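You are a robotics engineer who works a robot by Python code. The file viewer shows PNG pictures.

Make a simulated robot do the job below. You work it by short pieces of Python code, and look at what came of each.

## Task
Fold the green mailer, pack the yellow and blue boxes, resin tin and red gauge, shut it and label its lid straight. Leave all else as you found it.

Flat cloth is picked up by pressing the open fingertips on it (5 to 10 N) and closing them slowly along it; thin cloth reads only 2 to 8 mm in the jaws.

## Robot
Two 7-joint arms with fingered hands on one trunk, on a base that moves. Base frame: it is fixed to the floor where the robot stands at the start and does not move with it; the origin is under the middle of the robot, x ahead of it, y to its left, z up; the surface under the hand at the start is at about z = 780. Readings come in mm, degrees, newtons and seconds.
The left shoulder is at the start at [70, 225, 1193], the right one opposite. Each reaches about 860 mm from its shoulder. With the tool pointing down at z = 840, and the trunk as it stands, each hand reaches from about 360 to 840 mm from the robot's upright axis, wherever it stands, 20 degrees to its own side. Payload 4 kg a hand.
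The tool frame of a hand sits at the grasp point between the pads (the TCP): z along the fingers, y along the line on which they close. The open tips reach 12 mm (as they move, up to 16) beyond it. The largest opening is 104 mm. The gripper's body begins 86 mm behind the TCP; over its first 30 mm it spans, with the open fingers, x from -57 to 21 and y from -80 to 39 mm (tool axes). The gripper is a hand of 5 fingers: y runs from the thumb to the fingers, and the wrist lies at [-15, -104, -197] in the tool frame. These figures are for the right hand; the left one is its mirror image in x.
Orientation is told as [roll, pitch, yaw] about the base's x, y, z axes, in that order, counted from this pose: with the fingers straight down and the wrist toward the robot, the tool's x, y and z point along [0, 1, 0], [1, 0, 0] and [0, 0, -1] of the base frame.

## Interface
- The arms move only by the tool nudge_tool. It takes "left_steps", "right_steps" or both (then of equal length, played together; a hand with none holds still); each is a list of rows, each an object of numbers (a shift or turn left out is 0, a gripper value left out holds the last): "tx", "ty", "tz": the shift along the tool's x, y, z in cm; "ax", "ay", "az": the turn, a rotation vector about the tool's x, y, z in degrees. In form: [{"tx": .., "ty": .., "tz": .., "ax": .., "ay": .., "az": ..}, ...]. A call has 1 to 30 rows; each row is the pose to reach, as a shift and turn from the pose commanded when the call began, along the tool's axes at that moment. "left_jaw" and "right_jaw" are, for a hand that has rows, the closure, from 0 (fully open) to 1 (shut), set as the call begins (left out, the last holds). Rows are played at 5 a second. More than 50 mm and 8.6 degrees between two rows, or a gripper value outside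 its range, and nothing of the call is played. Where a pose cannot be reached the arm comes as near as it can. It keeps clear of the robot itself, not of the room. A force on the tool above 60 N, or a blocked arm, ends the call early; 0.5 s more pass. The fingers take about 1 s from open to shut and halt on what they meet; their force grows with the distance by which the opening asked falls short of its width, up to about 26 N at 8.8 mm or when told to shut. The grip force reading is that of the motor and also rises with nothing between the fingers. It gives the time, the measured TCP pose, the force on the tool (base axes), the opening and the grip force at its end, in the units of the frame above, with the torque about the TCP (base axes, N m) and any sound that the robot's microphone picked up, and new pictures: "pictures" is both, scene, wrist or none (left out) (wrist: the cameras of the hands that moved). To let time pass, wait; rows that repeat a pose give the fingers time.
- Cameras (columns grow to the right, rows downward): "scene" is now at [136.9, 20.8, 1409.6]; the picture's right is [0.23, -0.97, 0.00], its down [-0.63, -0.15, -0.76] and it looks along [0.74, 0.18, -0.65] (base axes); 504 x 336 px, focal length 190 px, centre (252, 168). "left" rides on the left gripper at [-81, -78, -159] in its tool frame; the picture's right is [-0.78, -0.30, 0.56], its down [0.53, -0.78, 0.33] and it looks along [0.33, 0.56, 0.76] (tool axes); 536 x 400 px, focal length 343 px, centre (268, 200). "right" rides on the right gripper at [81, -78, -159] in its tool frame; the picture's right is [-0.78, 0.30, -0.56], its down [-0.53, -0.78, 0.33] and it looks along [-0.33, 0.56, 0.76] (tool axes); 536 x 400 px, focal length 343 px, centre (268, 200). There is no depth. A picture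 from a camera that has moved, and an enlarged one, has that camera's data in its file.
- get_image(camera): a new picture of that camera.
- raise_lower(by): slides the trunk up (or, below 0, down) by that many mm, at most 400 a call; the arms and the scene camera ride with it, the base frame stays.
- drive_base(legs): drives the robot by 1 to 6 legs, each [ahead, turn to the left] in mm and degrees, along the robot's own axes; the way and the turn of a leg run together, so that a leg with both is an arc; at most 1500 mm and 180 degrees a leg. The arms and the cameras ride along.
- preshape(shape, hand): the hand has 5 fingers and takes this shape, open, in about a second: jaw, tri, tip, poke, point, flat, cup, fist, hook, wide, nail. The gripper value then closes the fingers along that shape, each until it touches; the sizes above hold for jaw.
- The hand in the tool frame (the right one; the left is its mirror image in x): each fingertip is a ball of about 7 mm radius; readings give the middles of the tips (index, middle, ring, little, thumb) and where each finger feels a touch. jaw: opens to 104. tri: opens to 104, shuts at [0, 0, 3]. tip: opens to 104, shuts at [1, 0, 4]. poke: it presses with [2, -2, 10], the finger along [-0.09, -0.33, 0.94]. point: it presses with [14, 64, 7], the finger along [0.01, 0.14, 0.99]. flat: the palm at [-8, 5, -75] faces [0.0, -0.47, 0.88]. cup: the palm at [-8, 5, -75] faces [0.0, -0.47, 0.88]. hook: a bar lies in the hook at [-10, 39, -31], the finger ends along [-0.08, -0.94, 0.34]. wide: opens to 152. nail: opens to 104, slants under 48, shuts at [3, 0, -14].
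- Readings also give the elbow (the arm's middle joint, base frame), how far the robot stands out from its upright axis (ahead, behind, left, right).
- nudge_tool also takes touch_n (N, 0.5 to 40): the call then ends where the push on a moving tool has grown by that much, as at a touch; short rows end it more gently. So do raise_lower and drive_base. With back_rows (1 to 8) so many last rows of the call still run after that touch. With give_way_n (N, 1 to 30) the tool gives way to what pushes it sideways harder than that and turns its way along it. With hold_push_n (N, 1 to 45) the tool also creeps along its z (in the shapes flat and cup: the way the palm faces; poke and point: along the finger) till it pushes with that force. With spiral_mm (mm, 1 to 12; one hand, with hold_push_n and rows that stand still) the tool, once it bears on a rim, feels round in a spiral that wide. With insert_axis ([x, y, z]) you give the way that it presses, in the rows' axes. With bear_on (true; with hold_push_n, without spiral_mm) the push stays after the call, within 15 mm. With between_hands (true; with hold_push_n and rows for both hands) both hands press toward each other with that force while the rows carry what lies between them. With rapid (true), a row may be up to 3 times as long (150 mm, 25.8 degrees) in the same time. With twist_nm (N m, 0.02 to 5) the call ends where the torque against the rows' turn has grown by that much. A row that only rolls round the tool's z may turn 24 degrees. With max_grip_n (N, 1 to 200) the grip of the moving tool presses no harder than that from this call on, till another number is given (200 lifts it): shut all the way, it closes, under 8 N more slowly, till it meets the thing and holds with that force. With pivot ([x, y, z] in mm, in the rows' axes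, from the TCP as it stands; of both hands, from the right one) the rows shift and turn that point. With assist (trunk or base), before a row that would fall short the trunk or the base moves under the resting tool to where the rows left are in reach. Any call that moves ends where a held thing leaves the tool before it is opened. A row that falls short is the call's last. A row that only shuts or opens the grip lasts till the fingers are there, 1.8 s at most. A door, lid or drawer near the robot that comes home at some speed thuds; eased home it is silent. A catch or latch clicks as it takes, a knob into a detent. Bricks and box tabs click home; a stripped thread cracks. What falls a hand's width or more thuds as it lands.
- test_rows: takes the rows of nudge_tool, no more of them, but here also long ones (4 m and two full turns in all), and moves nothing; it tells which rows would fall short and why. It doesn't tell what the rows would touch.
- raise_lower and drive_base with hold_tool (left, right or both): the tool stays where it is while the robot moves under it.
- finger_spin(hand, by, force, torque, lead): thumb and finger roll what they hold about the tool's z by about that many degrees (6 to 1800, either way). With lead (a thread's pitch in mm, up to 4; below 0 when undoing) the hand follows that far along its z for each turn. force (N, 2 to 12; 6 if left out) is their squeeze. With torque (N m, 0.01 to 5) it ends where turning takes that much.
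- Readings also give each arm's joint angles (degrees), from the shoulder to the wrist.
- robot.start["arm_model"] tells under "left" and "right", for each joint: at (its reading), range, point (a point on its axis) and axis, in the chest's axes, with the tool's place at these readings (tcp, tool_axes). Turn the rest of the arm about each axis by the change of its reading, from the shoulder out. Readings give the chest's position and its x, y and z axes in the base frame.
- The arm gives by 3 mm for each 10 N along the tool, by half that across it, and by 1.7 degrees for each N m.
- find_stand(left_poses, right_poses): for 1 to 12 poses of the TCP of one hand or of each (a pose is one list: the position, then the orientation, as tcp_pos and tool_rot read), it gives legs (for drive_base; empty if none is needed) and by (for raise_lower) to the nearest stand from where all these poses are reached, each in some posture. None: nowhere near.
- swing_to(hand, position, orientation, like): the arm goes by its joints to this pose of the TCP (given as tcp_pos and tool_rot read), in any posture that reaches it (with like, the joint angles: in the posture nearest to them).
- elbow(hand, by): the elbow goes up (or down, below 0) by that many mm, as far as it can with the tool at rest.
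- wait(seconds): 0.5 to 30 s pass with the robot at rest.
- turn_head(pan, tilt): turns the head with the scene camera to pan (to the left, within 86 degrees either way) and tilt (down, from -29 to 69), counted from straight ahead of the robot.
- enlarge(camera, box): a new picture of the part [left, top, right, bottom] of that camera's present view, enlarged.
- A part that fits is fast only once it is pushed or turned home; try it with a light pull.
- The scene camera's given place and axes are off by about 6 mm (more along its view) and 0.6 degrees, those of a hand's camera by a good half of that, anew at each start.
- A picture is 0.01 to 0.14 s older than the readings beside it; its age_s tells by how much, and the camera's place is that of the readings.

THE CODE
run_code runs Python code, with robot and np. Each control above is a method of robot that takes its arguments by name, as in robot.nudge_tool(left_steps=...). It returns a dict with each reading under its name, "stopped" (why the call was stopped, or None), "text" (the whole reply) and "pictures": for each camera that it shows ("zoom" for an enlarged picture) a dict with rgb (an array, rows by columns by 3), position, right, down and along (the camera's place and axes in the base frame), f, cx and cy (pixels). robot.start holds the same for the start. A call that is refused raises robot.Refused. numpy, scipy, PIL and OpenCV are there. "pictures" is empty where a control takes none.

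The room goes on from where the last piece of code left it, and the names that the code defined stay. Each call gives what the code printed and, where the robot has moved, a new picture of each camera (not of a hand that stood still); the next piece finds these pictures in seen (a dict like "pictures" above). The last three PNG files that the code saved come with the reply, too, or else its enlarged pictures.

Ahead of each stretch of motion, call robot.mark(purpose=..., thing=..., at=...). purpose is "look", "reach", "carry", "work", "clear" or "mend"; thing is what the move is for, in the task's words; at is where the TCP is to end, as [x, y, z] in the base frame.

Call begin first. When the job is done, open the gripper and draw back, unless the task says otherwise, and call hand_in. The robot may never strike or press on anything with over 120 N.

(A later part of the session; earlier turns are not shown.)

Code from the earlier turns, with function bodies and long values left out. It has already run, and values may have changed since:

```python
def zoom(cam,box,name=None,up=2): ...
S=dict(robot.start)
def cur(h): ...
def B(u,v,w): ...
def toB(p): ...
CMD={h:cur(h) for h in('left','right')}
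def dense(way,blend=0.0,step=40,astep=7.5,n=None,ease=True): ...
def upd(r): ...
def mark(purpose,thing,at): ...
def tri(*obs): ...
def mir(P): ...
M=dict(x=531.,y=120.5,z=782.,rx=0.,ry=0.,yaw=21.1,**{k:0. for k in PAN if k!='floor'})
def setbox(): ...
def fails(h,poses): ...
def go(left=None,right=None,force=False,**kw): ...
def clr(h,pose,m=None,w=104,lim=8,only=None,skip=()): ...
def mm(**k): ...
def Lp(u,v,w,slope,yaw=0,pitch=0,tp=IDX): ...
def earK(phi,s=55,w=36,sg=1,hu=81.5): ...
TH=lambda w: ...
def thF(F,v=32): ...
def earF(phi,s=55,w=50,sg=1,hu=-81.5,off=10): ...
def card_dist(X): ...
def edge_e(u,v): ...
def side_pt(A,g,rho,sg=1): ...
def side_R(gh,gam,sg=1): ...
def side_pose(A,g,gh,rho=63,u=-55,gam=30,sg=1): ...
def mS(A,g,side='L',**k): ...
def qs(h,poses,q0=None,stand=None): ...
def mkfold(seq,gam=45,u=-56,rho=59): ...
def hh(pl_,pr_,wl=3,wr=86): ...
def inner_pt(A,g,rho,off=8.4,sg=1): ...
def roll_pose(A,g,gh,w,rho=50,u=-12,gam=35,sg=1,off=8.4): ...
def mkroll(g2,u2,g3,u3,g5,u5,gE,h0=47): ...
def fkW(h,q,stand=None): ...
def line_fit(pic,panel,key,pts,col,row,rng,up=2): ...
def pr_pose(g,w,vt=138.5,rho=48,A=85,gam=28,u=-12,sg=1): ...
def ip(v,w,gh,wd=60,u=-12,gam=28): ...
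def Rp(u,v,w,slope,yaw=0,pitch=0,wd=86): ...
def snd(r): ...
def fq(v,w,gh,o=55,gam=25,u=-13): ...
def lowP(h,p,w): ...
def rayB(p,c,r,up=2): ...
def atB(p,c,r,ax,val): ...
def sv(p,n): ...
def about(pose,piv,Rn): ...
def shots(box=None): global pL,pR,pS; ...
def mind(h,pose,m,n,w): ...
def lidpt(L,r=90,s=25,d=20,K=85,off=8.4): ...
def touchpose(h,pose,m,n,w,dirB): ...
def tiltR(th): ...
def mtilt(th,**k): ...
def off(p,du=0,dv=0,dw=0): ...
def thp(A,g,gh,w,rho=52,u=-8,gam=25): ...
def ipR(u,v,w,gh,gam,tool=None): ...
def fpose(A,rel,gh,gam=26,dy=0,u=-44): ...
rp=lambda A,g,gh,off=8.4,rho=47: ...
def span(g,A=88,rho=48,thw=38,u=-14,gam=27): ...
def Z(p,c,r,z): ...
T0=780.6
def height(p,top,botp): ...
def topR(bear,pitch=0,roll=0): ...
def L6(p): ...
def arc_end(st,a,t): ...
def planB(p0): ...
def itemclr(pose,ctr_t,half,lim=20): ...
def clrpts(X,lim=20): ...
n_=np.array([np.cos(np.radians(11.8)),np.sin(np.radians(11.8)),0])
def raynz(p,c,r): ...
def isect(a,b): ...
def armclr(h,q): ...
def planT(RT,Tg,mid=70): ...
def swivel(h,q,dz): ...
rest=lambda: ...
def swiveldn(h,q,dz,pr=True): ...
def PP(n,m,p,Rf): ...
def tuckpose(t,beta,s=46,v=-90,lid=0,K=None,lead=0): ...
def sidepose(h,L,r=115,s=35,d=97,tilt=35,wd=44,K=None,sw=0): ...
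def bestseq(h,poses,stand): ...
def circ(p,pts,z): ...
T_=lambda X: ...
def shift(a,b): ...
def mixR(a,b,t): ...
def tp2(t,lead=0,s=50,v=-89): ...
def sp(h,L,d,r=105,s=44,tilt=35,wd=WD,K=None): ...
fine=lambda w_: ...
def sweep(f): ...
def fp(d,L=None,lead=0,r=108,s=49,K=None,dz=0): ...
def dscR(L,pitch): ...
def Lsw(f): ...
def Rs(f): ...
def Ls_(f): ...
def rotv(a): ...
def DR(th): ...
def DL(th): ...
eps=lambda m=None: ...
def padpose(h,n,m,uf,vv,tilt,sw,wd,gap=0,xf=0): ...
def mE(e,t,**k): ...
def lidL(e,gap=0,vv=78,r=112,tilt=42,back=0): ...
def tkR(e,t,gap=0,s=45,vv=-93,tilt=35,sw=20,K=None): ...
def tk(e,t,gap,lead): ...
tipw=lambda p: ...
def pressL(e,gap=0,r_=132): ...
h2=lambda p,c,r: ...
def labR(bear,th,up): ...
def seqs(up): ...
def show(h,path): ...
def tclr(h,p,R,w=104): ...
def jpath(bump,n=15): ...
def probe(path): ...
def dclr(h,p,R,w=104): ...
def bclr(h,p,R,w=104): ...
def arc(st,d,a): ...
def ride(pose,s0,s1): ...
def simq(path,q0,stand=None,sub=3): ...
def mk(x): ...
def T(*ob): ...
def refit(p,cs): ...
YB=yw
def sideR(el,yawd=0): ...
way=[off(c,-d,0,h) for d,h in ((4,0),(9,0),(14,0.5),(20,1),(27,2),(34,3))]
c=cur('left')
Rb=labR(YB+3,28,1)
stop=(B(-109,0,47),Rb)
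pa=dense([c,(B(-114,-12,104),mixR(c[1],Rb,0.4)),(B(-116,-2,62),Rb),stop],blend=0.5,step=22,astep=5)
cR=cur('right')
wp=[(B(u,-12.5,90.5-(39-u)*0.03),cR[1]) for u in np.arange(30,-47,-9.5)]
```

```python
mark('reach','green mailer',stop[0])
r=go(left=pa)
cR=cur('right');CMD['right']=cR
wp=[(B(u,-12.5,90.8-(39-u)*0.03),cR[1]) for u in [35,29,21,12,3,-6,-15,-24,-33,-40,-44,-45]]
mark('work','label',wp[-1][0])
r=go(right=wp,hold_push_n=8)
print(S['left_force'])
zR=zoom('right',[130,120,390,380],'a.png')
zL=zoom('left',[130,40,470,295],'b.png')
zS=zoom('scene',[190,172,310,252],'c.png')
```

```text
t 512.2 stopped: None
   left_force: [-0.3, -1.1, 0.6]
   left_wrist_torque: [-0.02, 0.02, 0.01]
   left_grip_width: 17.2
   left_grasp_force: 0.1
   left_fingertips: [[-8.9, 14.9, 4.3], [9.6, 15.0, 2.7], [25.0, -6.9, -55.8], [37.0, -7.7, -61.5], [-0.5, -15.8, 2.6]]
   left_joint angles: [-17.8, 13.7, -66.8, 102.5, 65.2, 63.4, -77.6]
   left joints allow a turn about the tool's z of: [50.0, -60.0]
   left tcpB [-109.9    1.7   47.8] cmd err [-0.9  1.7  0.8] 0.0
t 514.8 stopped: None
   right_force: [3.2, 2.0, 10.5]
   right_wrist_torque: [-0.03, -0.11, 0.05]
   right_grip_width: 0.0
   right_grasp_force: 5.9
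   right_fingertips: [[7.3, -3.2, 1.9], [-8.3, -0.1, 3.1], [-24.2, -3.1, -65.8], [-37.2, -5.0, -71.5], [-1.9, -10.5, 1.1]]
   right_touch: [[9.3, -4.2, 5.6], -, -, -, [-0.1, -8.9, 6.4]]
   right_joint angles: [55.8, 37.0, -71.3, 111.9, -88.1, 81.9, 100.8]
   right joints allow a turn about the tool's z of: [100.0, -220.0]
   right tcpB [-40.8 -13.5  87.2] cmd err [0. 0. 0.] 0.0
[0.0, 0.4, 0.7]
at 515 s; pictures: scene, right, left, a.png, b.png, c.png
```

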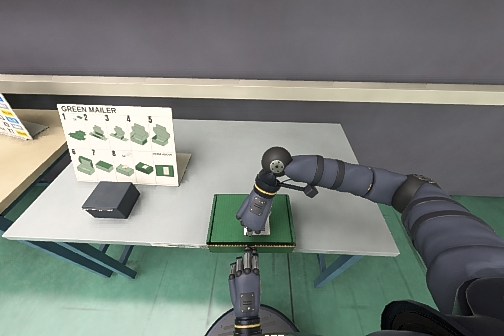

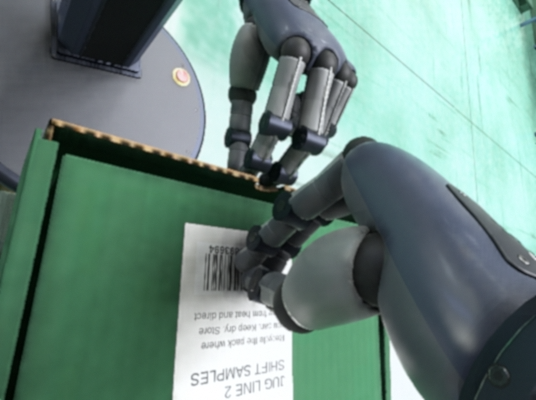

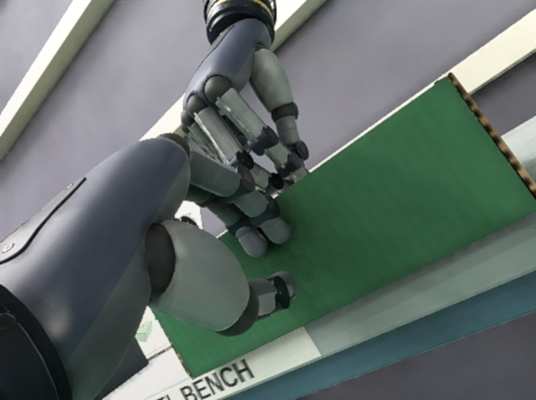

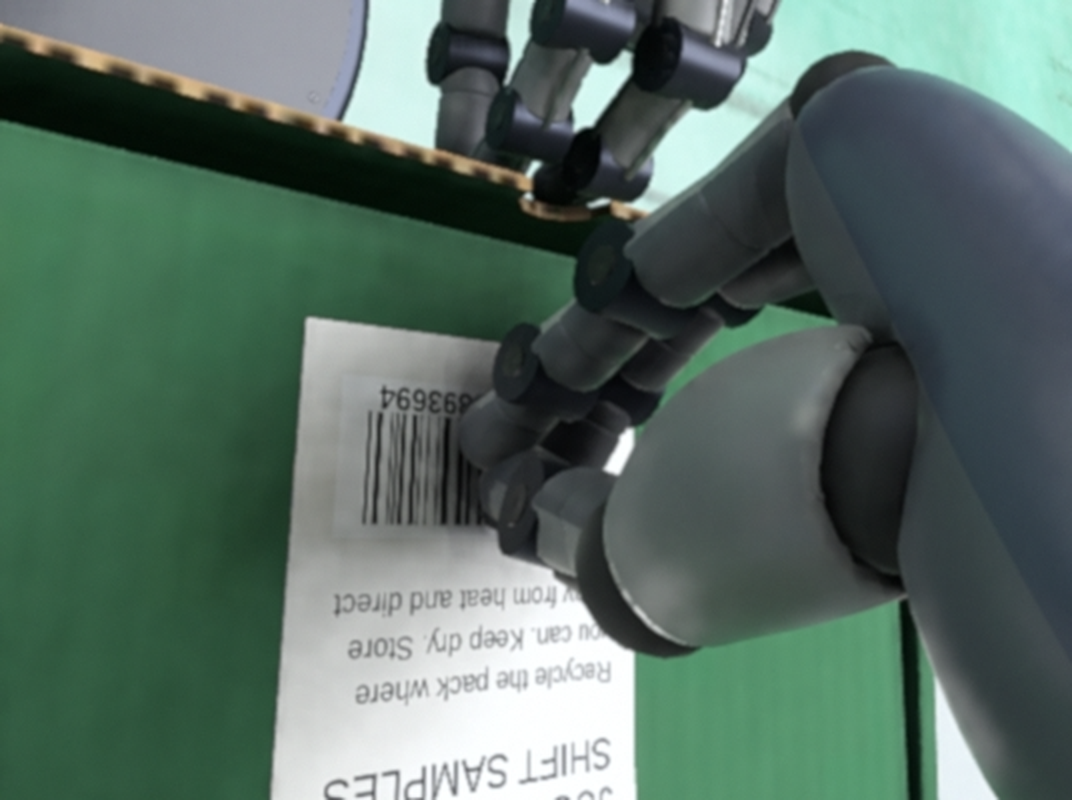

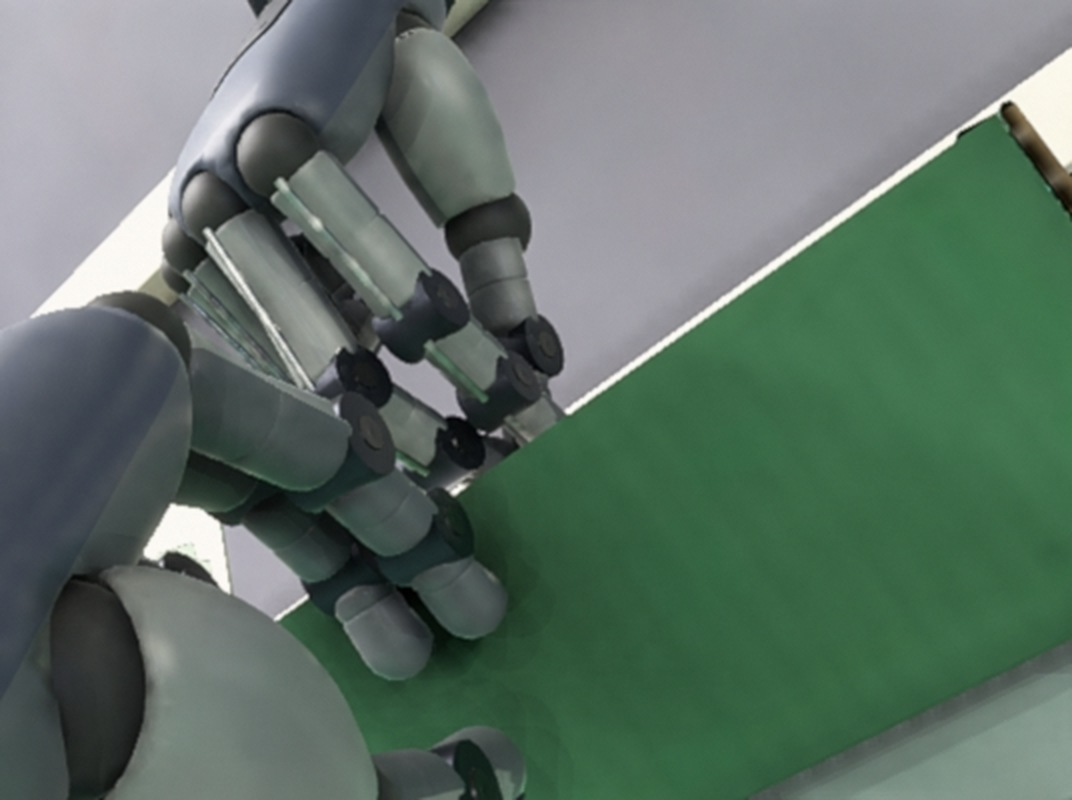

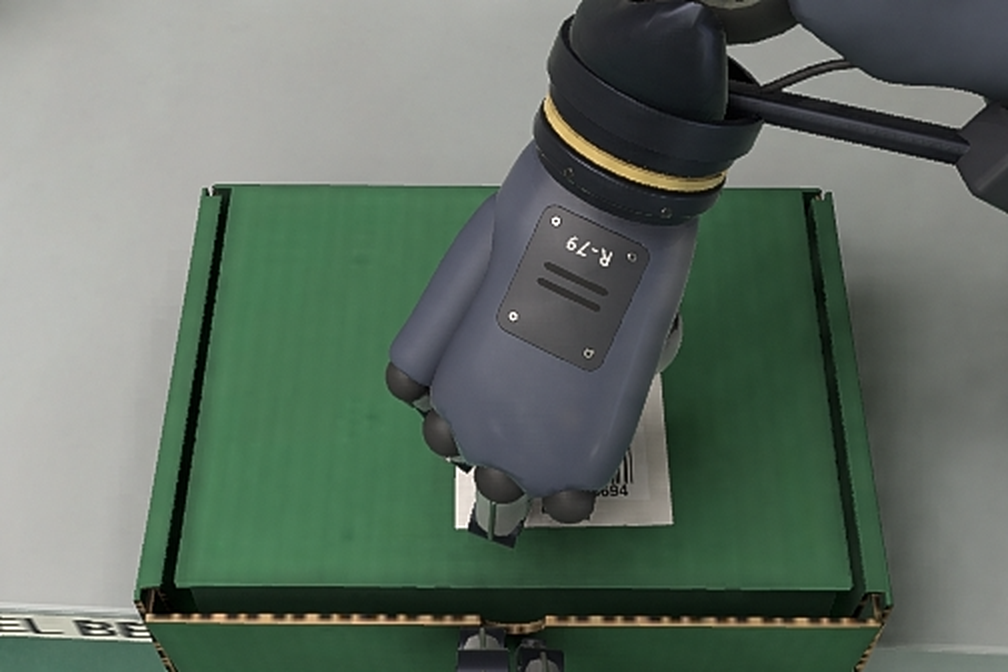

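```python
cR=cur('right');CMD['right']=cR
hw=lambda u:87.2+(u+41)*0.04
pts=[(-45,-26),(-45,-42),(42,-39),(42,8),(-45,5)]
way=[cR]+[(B(u,v,hw(u)),cR[1]) for u,v in pts]
wp=dense(way,blend=0.5,step=12,astep=5)
print(len(wp),fails('right',wp),hh(cur('left'),wp[-1],17,0))
mark('work','label',wp[-1][0])
r=go(right=wp,hold_push_n=8)
print(S['left_force'])
zR=zoom('right',[130,120,390,380],'a.png')
zS=zoom('scene',[190,172,310,252],'c.png')
```

```text
22 None M1-I2 36
t 519.7 stopped: None
   right_force: [4.0, -0.3, 12.6]
   right_wrist_torque: [-0.07, -0.18, 0.01]
   right_grip_width: 0.0
   right_grasp_force: 6.2
   right_fingertips: [[6.7, -4.6, 2.0], [-8.3, -0.1, 3.1], [-24.2, -3.1, -65.8], [-37.2, -5.0, -71.5], [-2.9, -9.8, 2.0]]
   right_touch: [-, -, -, -, [0.7, -10.4, 7.1]]
   right_joint angles: [56.2, 34.0, -72.1, 111.0, -89.2, 81.6, 102.9]
   right joints allow a turn about the tool's z of: [100.0, -230.0]
   right tcpB [-44.6   4.8  85.9] cmd err [0. 0. 0.] 0.0
[-1.9, 0.3, -1.0]
at 520 s; pictures: scene, right, a.png, c.png
```

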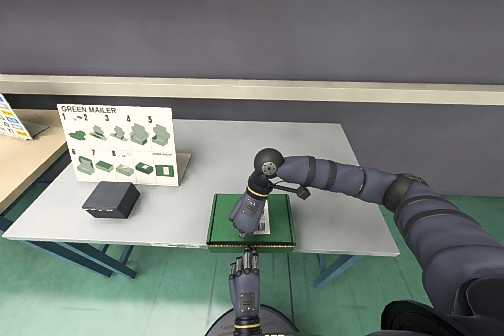

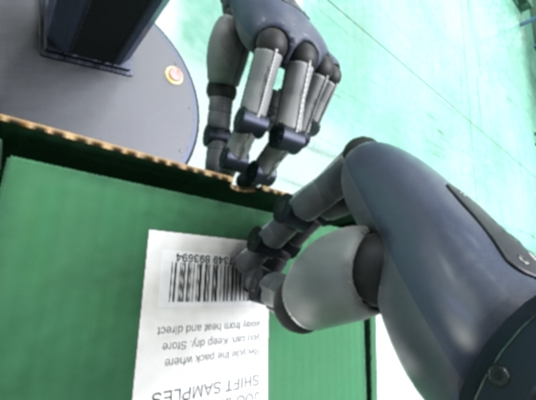

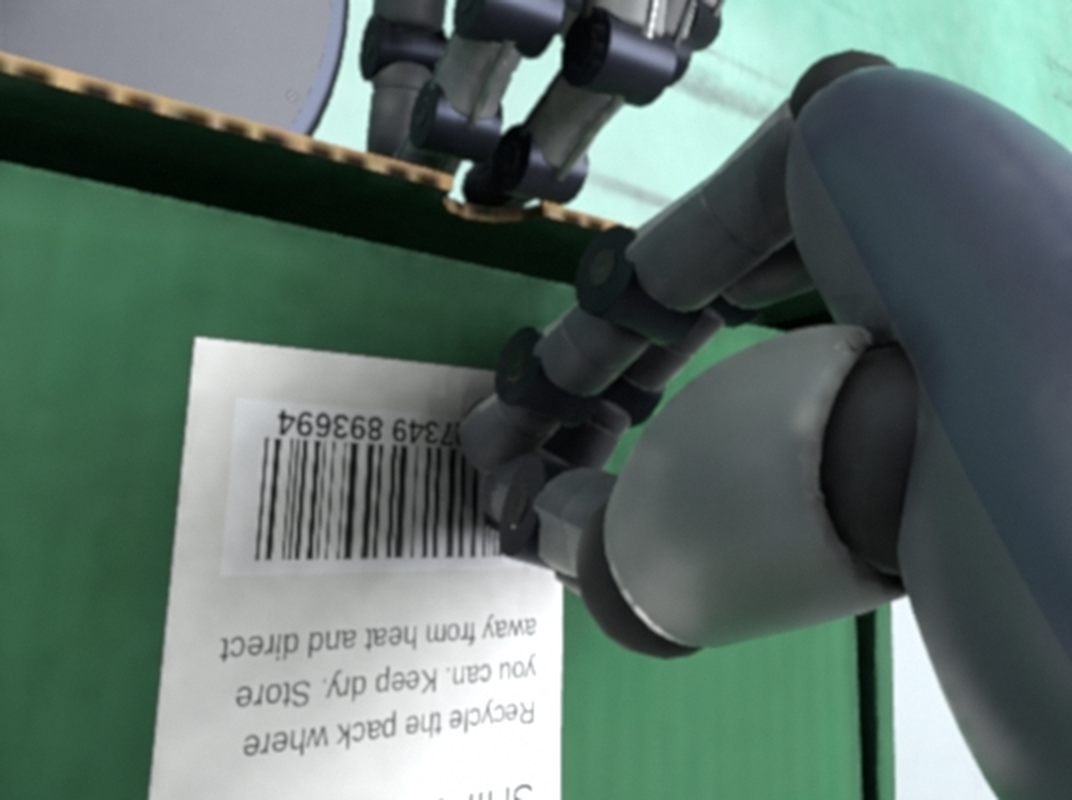

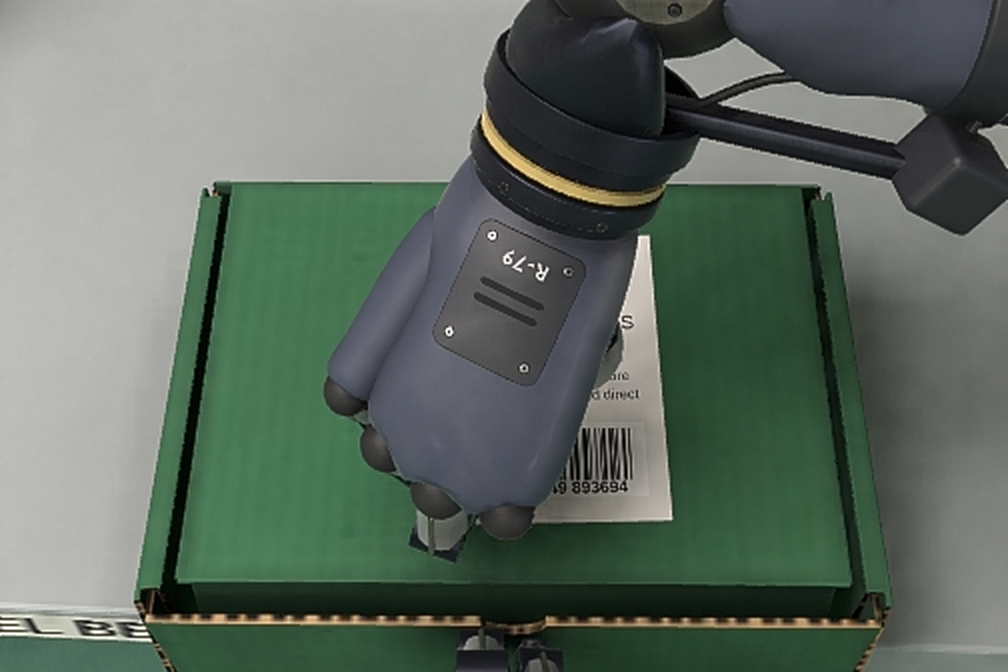

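```python
cR=cur('right');CMD['right']=cR
Rs=sideR(25,-22)
restR=(B(55,-215,150),Rs)
pr=dense([cR,off(cR,0,0,38),(B(-5,-100,150),mixR(cR[1],Rs,0.45)),restR],blend=0.8,step=36,astep=7.5)
print(len(pr),[bclr('right',*x,104)[0] for x in pr],[tclr('right',*x)[0] for x in pr][-3:],qs('right',pr)[0][-1])
mark('clear','label',restR[0])
r=go(right=pr,rj=0.0,max_grip_n=13)
cL=cur('left');CMD['left']=cL
pl=[off(cL,d,0,0) for d in (4,10,20,32,44,56,66,73,76)]
print([tclr('left',*x,17)[0] for x in pl])
mark('work','green mailer',pl[-1][0])
r=go(left=pl)
shots([190,150,310,250])
```

```text
10 [np.float64(8.9), np.float64(29.1), np.float64(38.3), np.float64(46.1), np.float64(52.7), np.float64(55.5), np.float64(56.0), np.float64(61.3), np.float64(75.2), np.float64(84.2)] [135, 131, 120] [ 27.3  73.4 -43.3  91.9 -33.7  80.    4.3]
t 522.2 stopped: None
   right_force: [0.1, 0.1, 0.1]
   right_wrist_torque: [0.05, 0.01, 0.01]
   right_grip_width: 98.3
   right_grasp_force: 0.1
   right_fingertips: [[9.0, 59.1, 2.5], [-7.6, 59.2, 3.7], [-25.1, -6.7, -56.3], [-36.6, -8.6, -62.2], [0.1, -59.8, 2.7]]
   right_joint angles: [26.5, 72.7, -42.8, 91.5, -34.3, 80.3, 4.4]
   right joints allow a turn about the tool's z of: [340.0, -140.0]
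   right tcpB [  52.6 -215.   145.3] cmd err [-2.4 -0.  -4.7] 0.5
[50, 45, 38, 31, 26, 25, 24, 23, 23]
t 525.3 stopped: None
   left_force: [0.1, -0.2, 0.3]
   left_wrist_torque: [0.06, -0.01, 0.03]
   left_grip_width: 17.0
   left_grasp_force: 0.0
   left_fingertips: [[-7.5, 15.5, 3.9], [9.2, 15.3, 3.9], [25.0, -6.9, -55.8], [37.0, -7.7, -61.5], [-0.5, -15.8, 2.6]]
   left_joint angles: [-10.7, 9.1, -61.6, 98.8, 71.5, 56.8, -79.0]
   left joints allow a turn about the tool's z of: [100.0, -40.0]
   left tcpB [-33.3   1.3  46.8] cmd err [-0.5 -0.5  0.2] 0.0
at 525 s; pictures: scene, right, left, s.png, r.png, l.png
```

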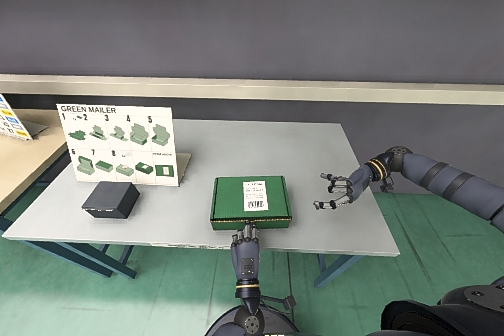

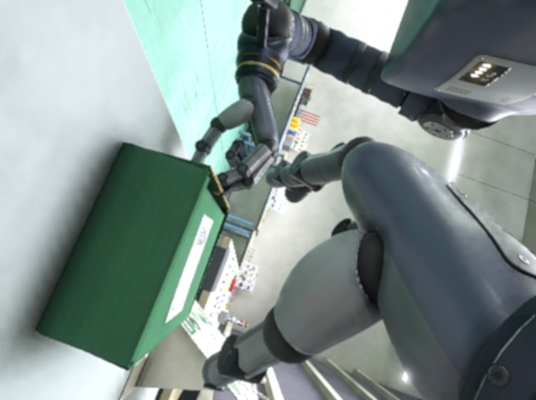

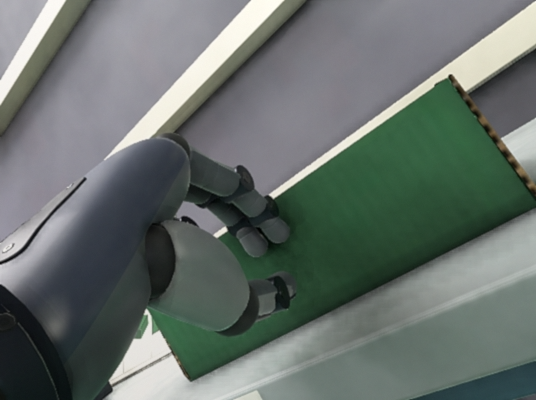

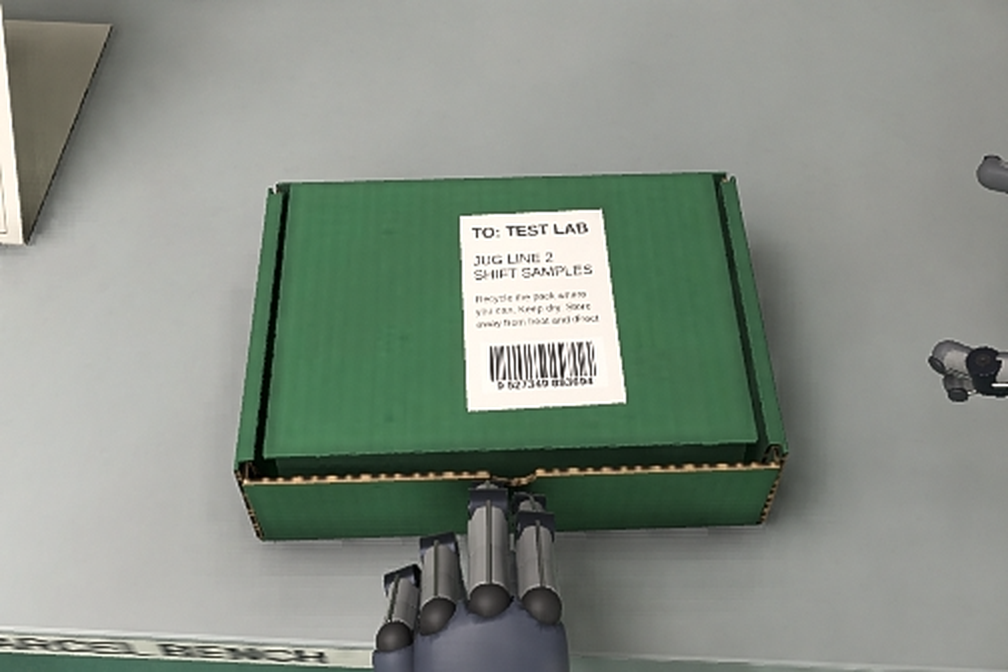

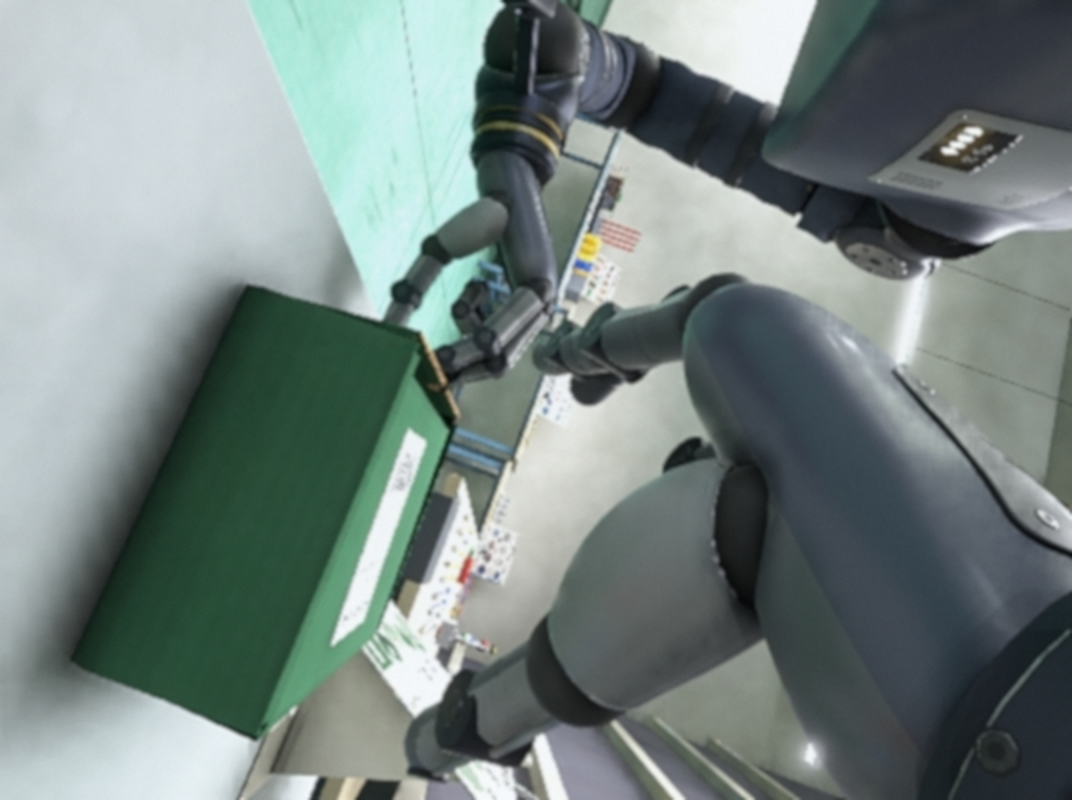

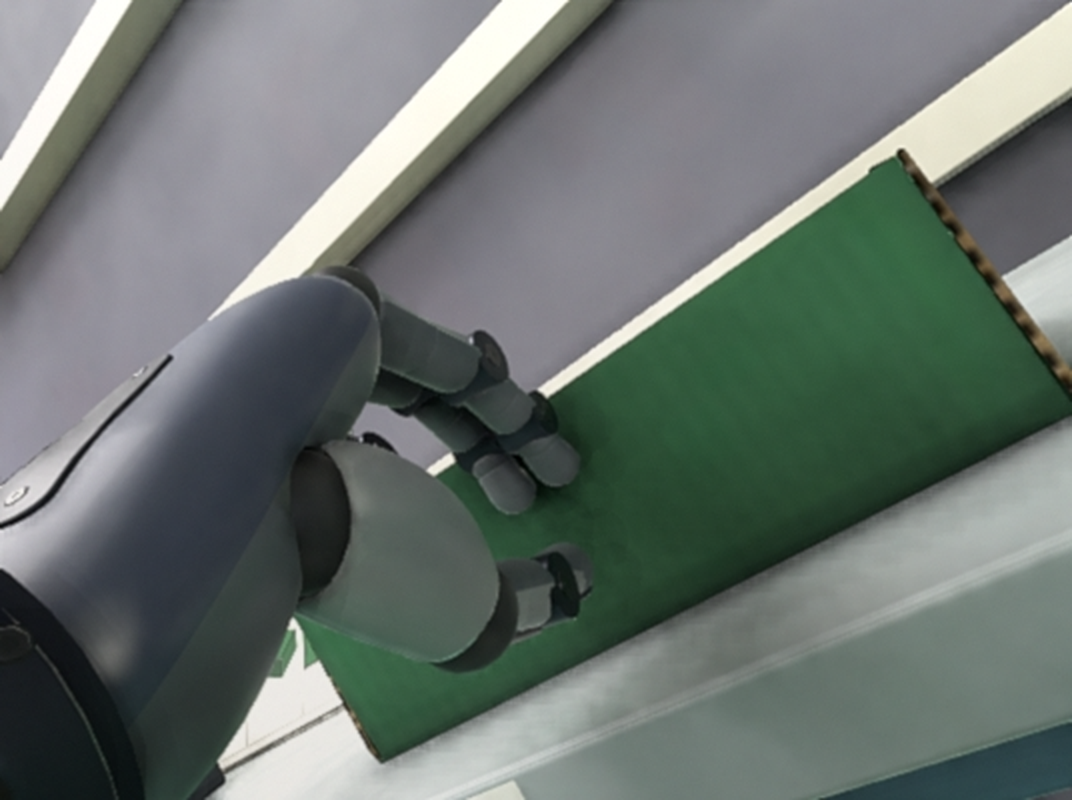

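```python
zS=zoom('scene',[203,170,299,234],'a.png')
zR=zoom('right',[100,150,260,375],'b.png')
```

```text
at 525 s; pictures: a.png, b.png
```

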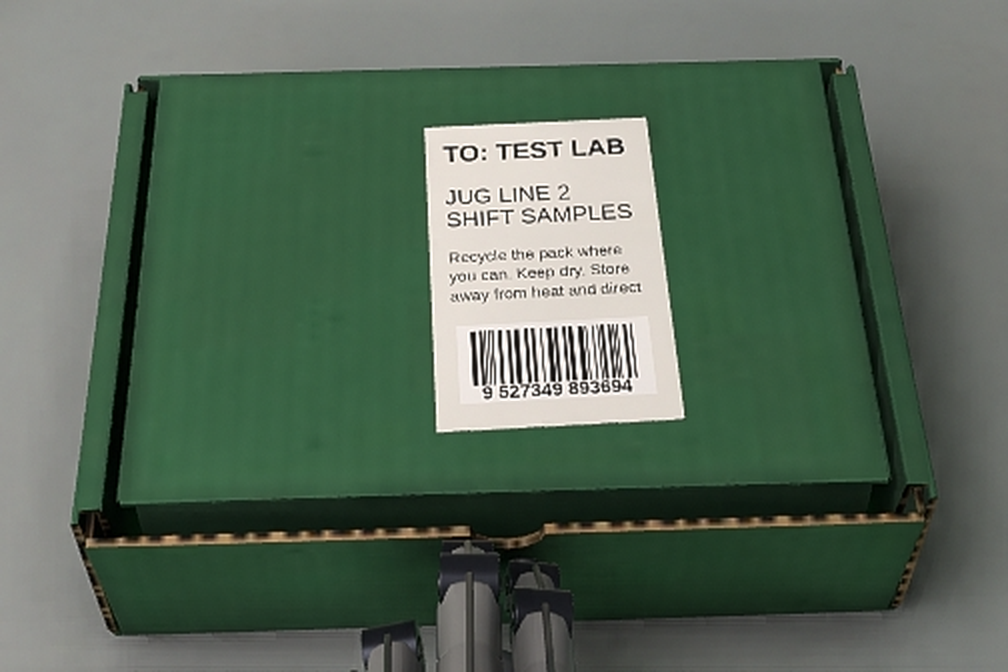

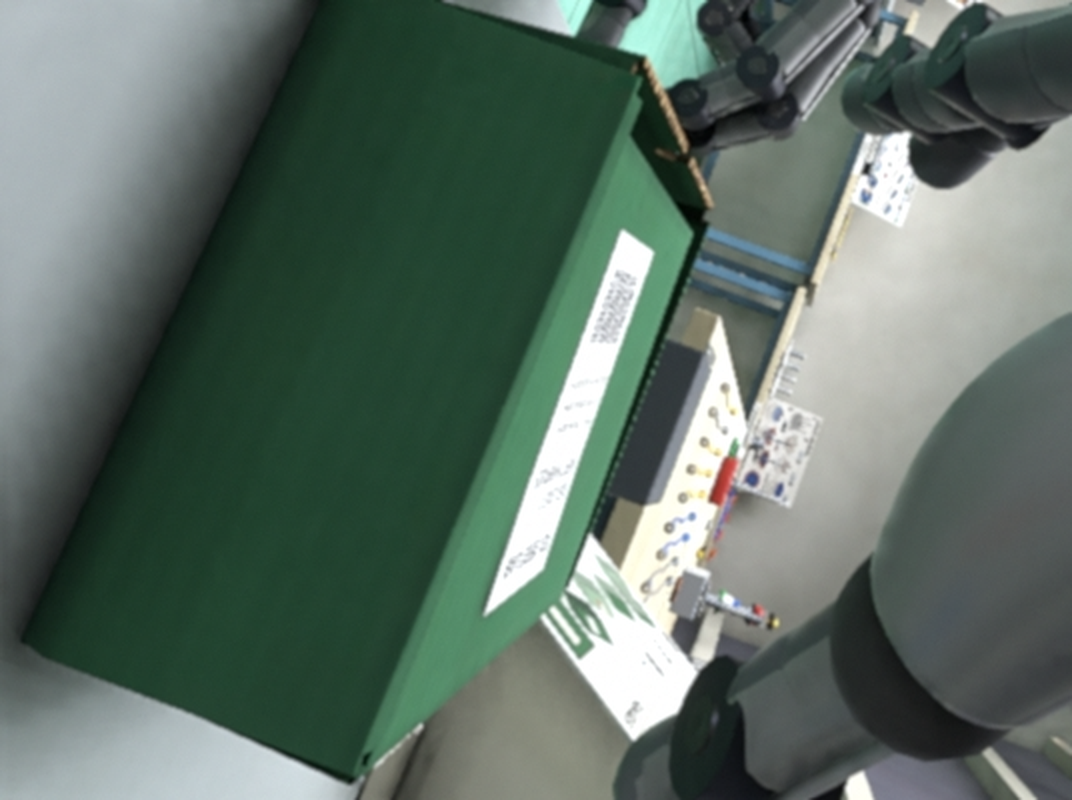

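```python
t_,yw=refit(zS,{'BL':(161,77),'BR':(819,61),'FR':(890,481),'FL':(118,502)})
M['x'],M['y'],M['yaw']=t_[0],t_[1],yw;setbox()
P=np.array([toB(Z(zS,c,r_,T0+w)) for c,r_,w in ((424,128,79.5),(645,117,79.5),(685,418,76),(436,433,76))])
print(P,'centre',P.mean(0))
print('angles',[round(np.degrees(np.arctan2(*(P[i]-P[j])[[1,0]]))-o_,1) for i,j,o_ in ((0,3,0),(1,2,0),(0,1,90),(3,2,90))])
print('lid FR',tri(h2(zS,890,481),h2(zR,632,135))[0][2]-T0,'lid FL',tri(h2(zS,118,502),h2(zR,693,232))[0][2]-T0)
print('wall top FR',toB(tri(h2(zS,922,517),h2(zR,642,58))[0]),'FL',toB(tri(h2(zS,90,543),h2(zR,712,205))[0]))
print('wall bottom',toB(Z(zS,118,634,T0)),toB(Z(zS,897,610,T0)))
print('edge margin',B(-84,125,0)[:2]@n_[:2]-423,B(-84,-125,0)[:2]@n_[:2]-423)
```

```text
fit [543.5 139.5] 16.640030125701454 res [[0.3, -0.1], [-0.1, -0.0], [0.1, 0.4], [-0.2, -0.3]]
[[ 58.1  24.   79.5]
 [ 60.5 -52.   79.5]
 [-53.9 -55.9  76. ]
 [-56.6  20.5  76. ]] centre [  2.  -15.8  77.8]
angles [np.float64(1.7), np.float64(2.0), np.float64(1.8), np.float64(2.1)]
lid FR 76.94827772107658 lid FL 73.00761090603658
wall top FR [ -89.3 -123.4   75.4] FL [-91.  121.8  75.9]
wall bottom [-83.7 125.7   0. ] [ -83.4 -127.5    0. ]
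edge margin 43.306796609819344 64.40030412393901
at 525 s; pictures: none, as the robot has not moved
```

```python
cL=cur('left');CMD['left']=cL
a=off(cL,-42,22,42)
restL=(B(-150,170,175),labR(YB,30,1))
p1_=[off(cL,-10,2,6),off(cL,-26,9,22),a]
p2_=dense([a,restL],step=40)
o,w=simq([cL]+p1_+p2_,S['left_joint angles'])
print(w,o[-1].round(),[bclr('left',*x,104)[0] for x in p2_],[tclr('left',*x)[0] for x in [a]+p2_],fails('left',p1_+p2_))
assert w<1
mark('clear','green mailer',restL[0])
r=go(left=p1_,quiet=True)
r=go(left=p2_,lj=0.0)
shots([40,95,400,335])
zS=zoom('scene',[203,170,299,234],'r.png')
```

```text
0.15626897483423674 [-23.  42. -46. 141.  94.  49. -91.] [np.float64(68.2), np.float64(82.0), np.float64(82.2), np.float64(84.2), np.float64(93.3), np.float64(101.7)] [47, 54, 69, 85, 102, 119, 127] None
t 528.2 stopped: None
   left_force: [0.4, 0.2, -0.8]
   left_wrist_torque: [0.01, 0.0, -0.01]
   left_grip_width: 102.4
   left_grasp_force: 0.1
   left_fingertips: [[-9.0, 56.6, 3.1], [9.0, 58.2, 3.3], [25.0, -6.9, -55.8], [37.0, -7.7, -61.5], [0.4, -60.2, 1.7]]
   left_joint angles: [-22.6, 42.2, -45.6, 141.5, 95.0, 49.0, -90.9]
   left joints allow a turn about the tool's z of: [20.0, -30.0]
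   left tcpB [-148.7  169.7  175.2] cmd err [ 1.3 -0.3  0.2] 0.4
at 528 s; pictures: scene, left, s.png, l.png, r.png
```

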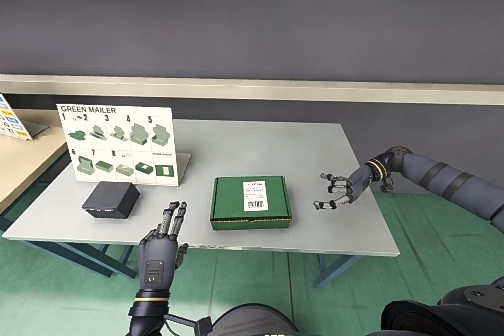

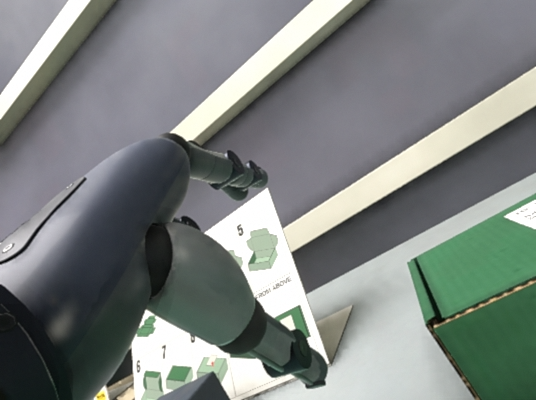

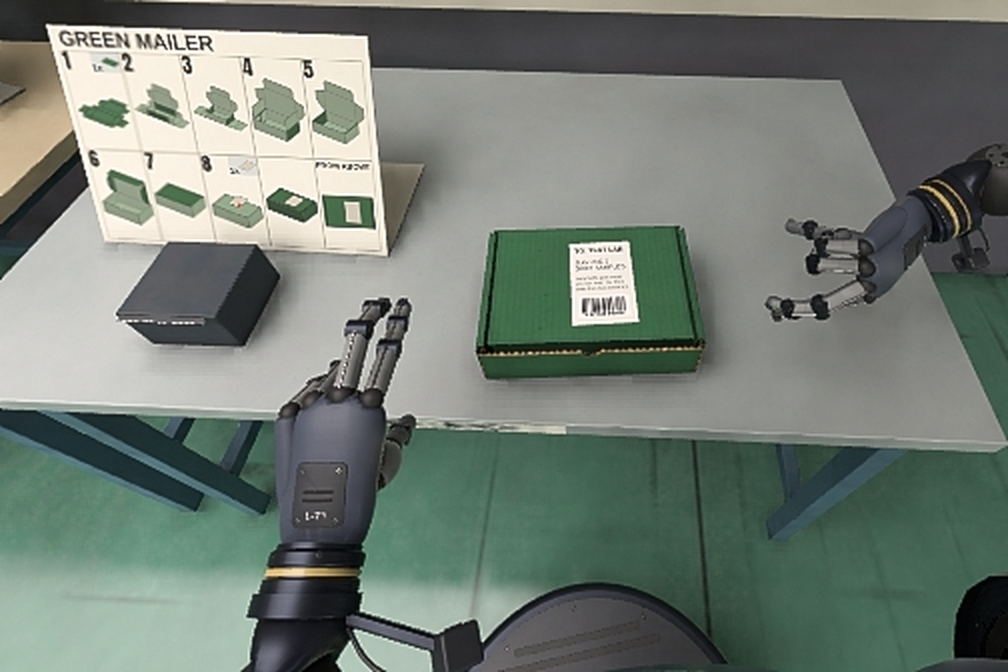

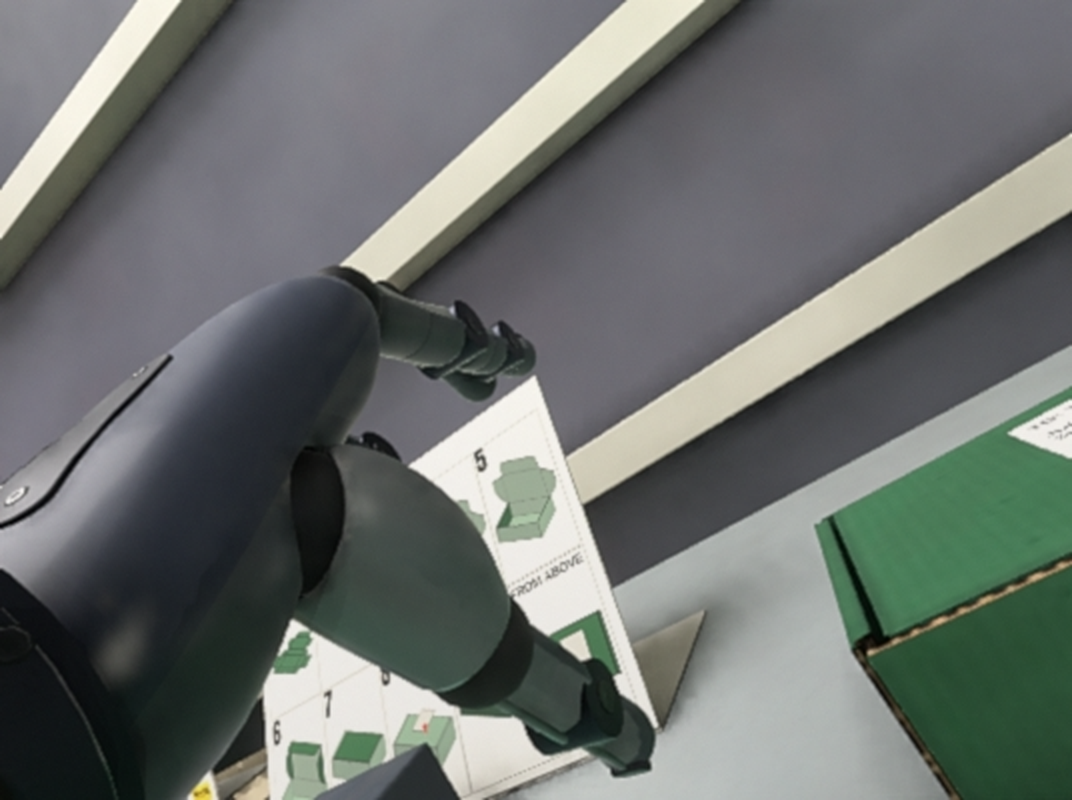

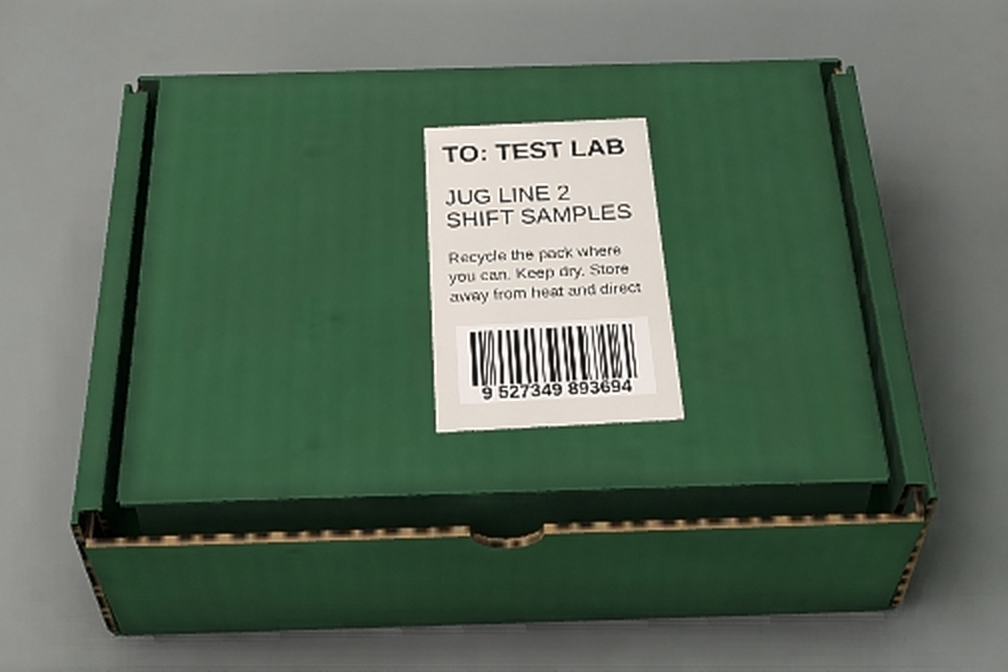

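```python
r=robot.wait(seconds=4);upd(r)
z2=zoom('scene',[203,170,299,234],'a.png')
d=np.abs(z2['rgb'].astype(float)-zS['rgb'].astype(float)).mean(2)
print(d.mean(),(d>40).mean(),r.get('heard'),bclr('right',*cur('right')),bclr('left',*cur('left')))
```

```text
2.3044926303854876 0.008999433106575964 None (np.float64(81.4), 'I') (np.float64(100.9), 'T')
at 532 s; pictures: scene, a.png
```

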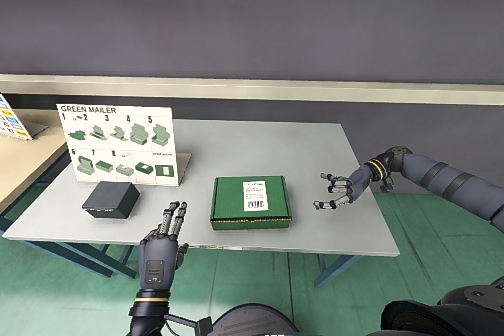

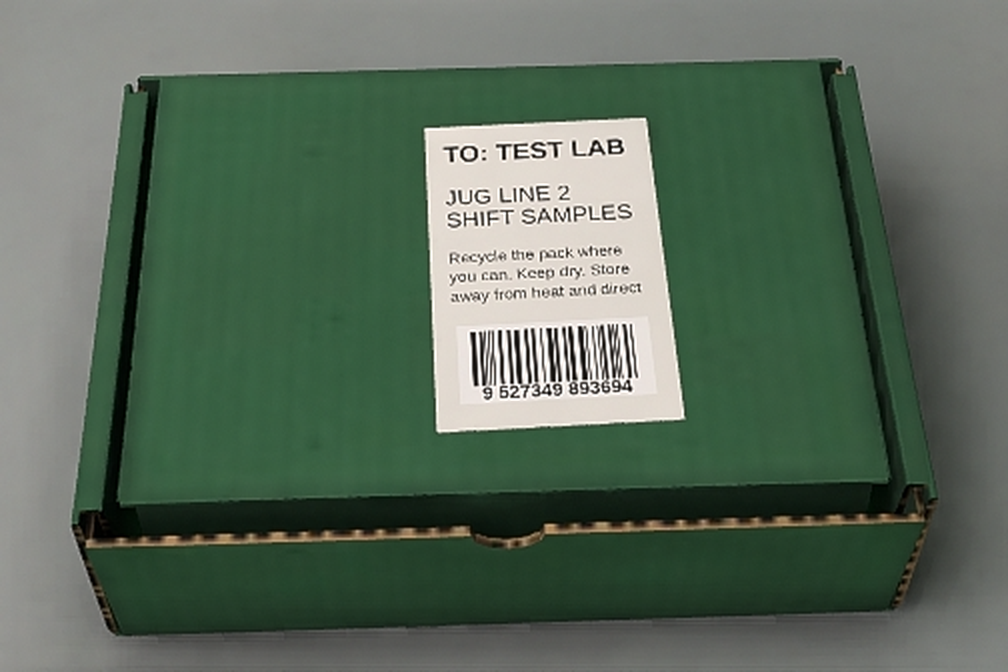

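Request:
hand_in()

```text
Handed in.
```

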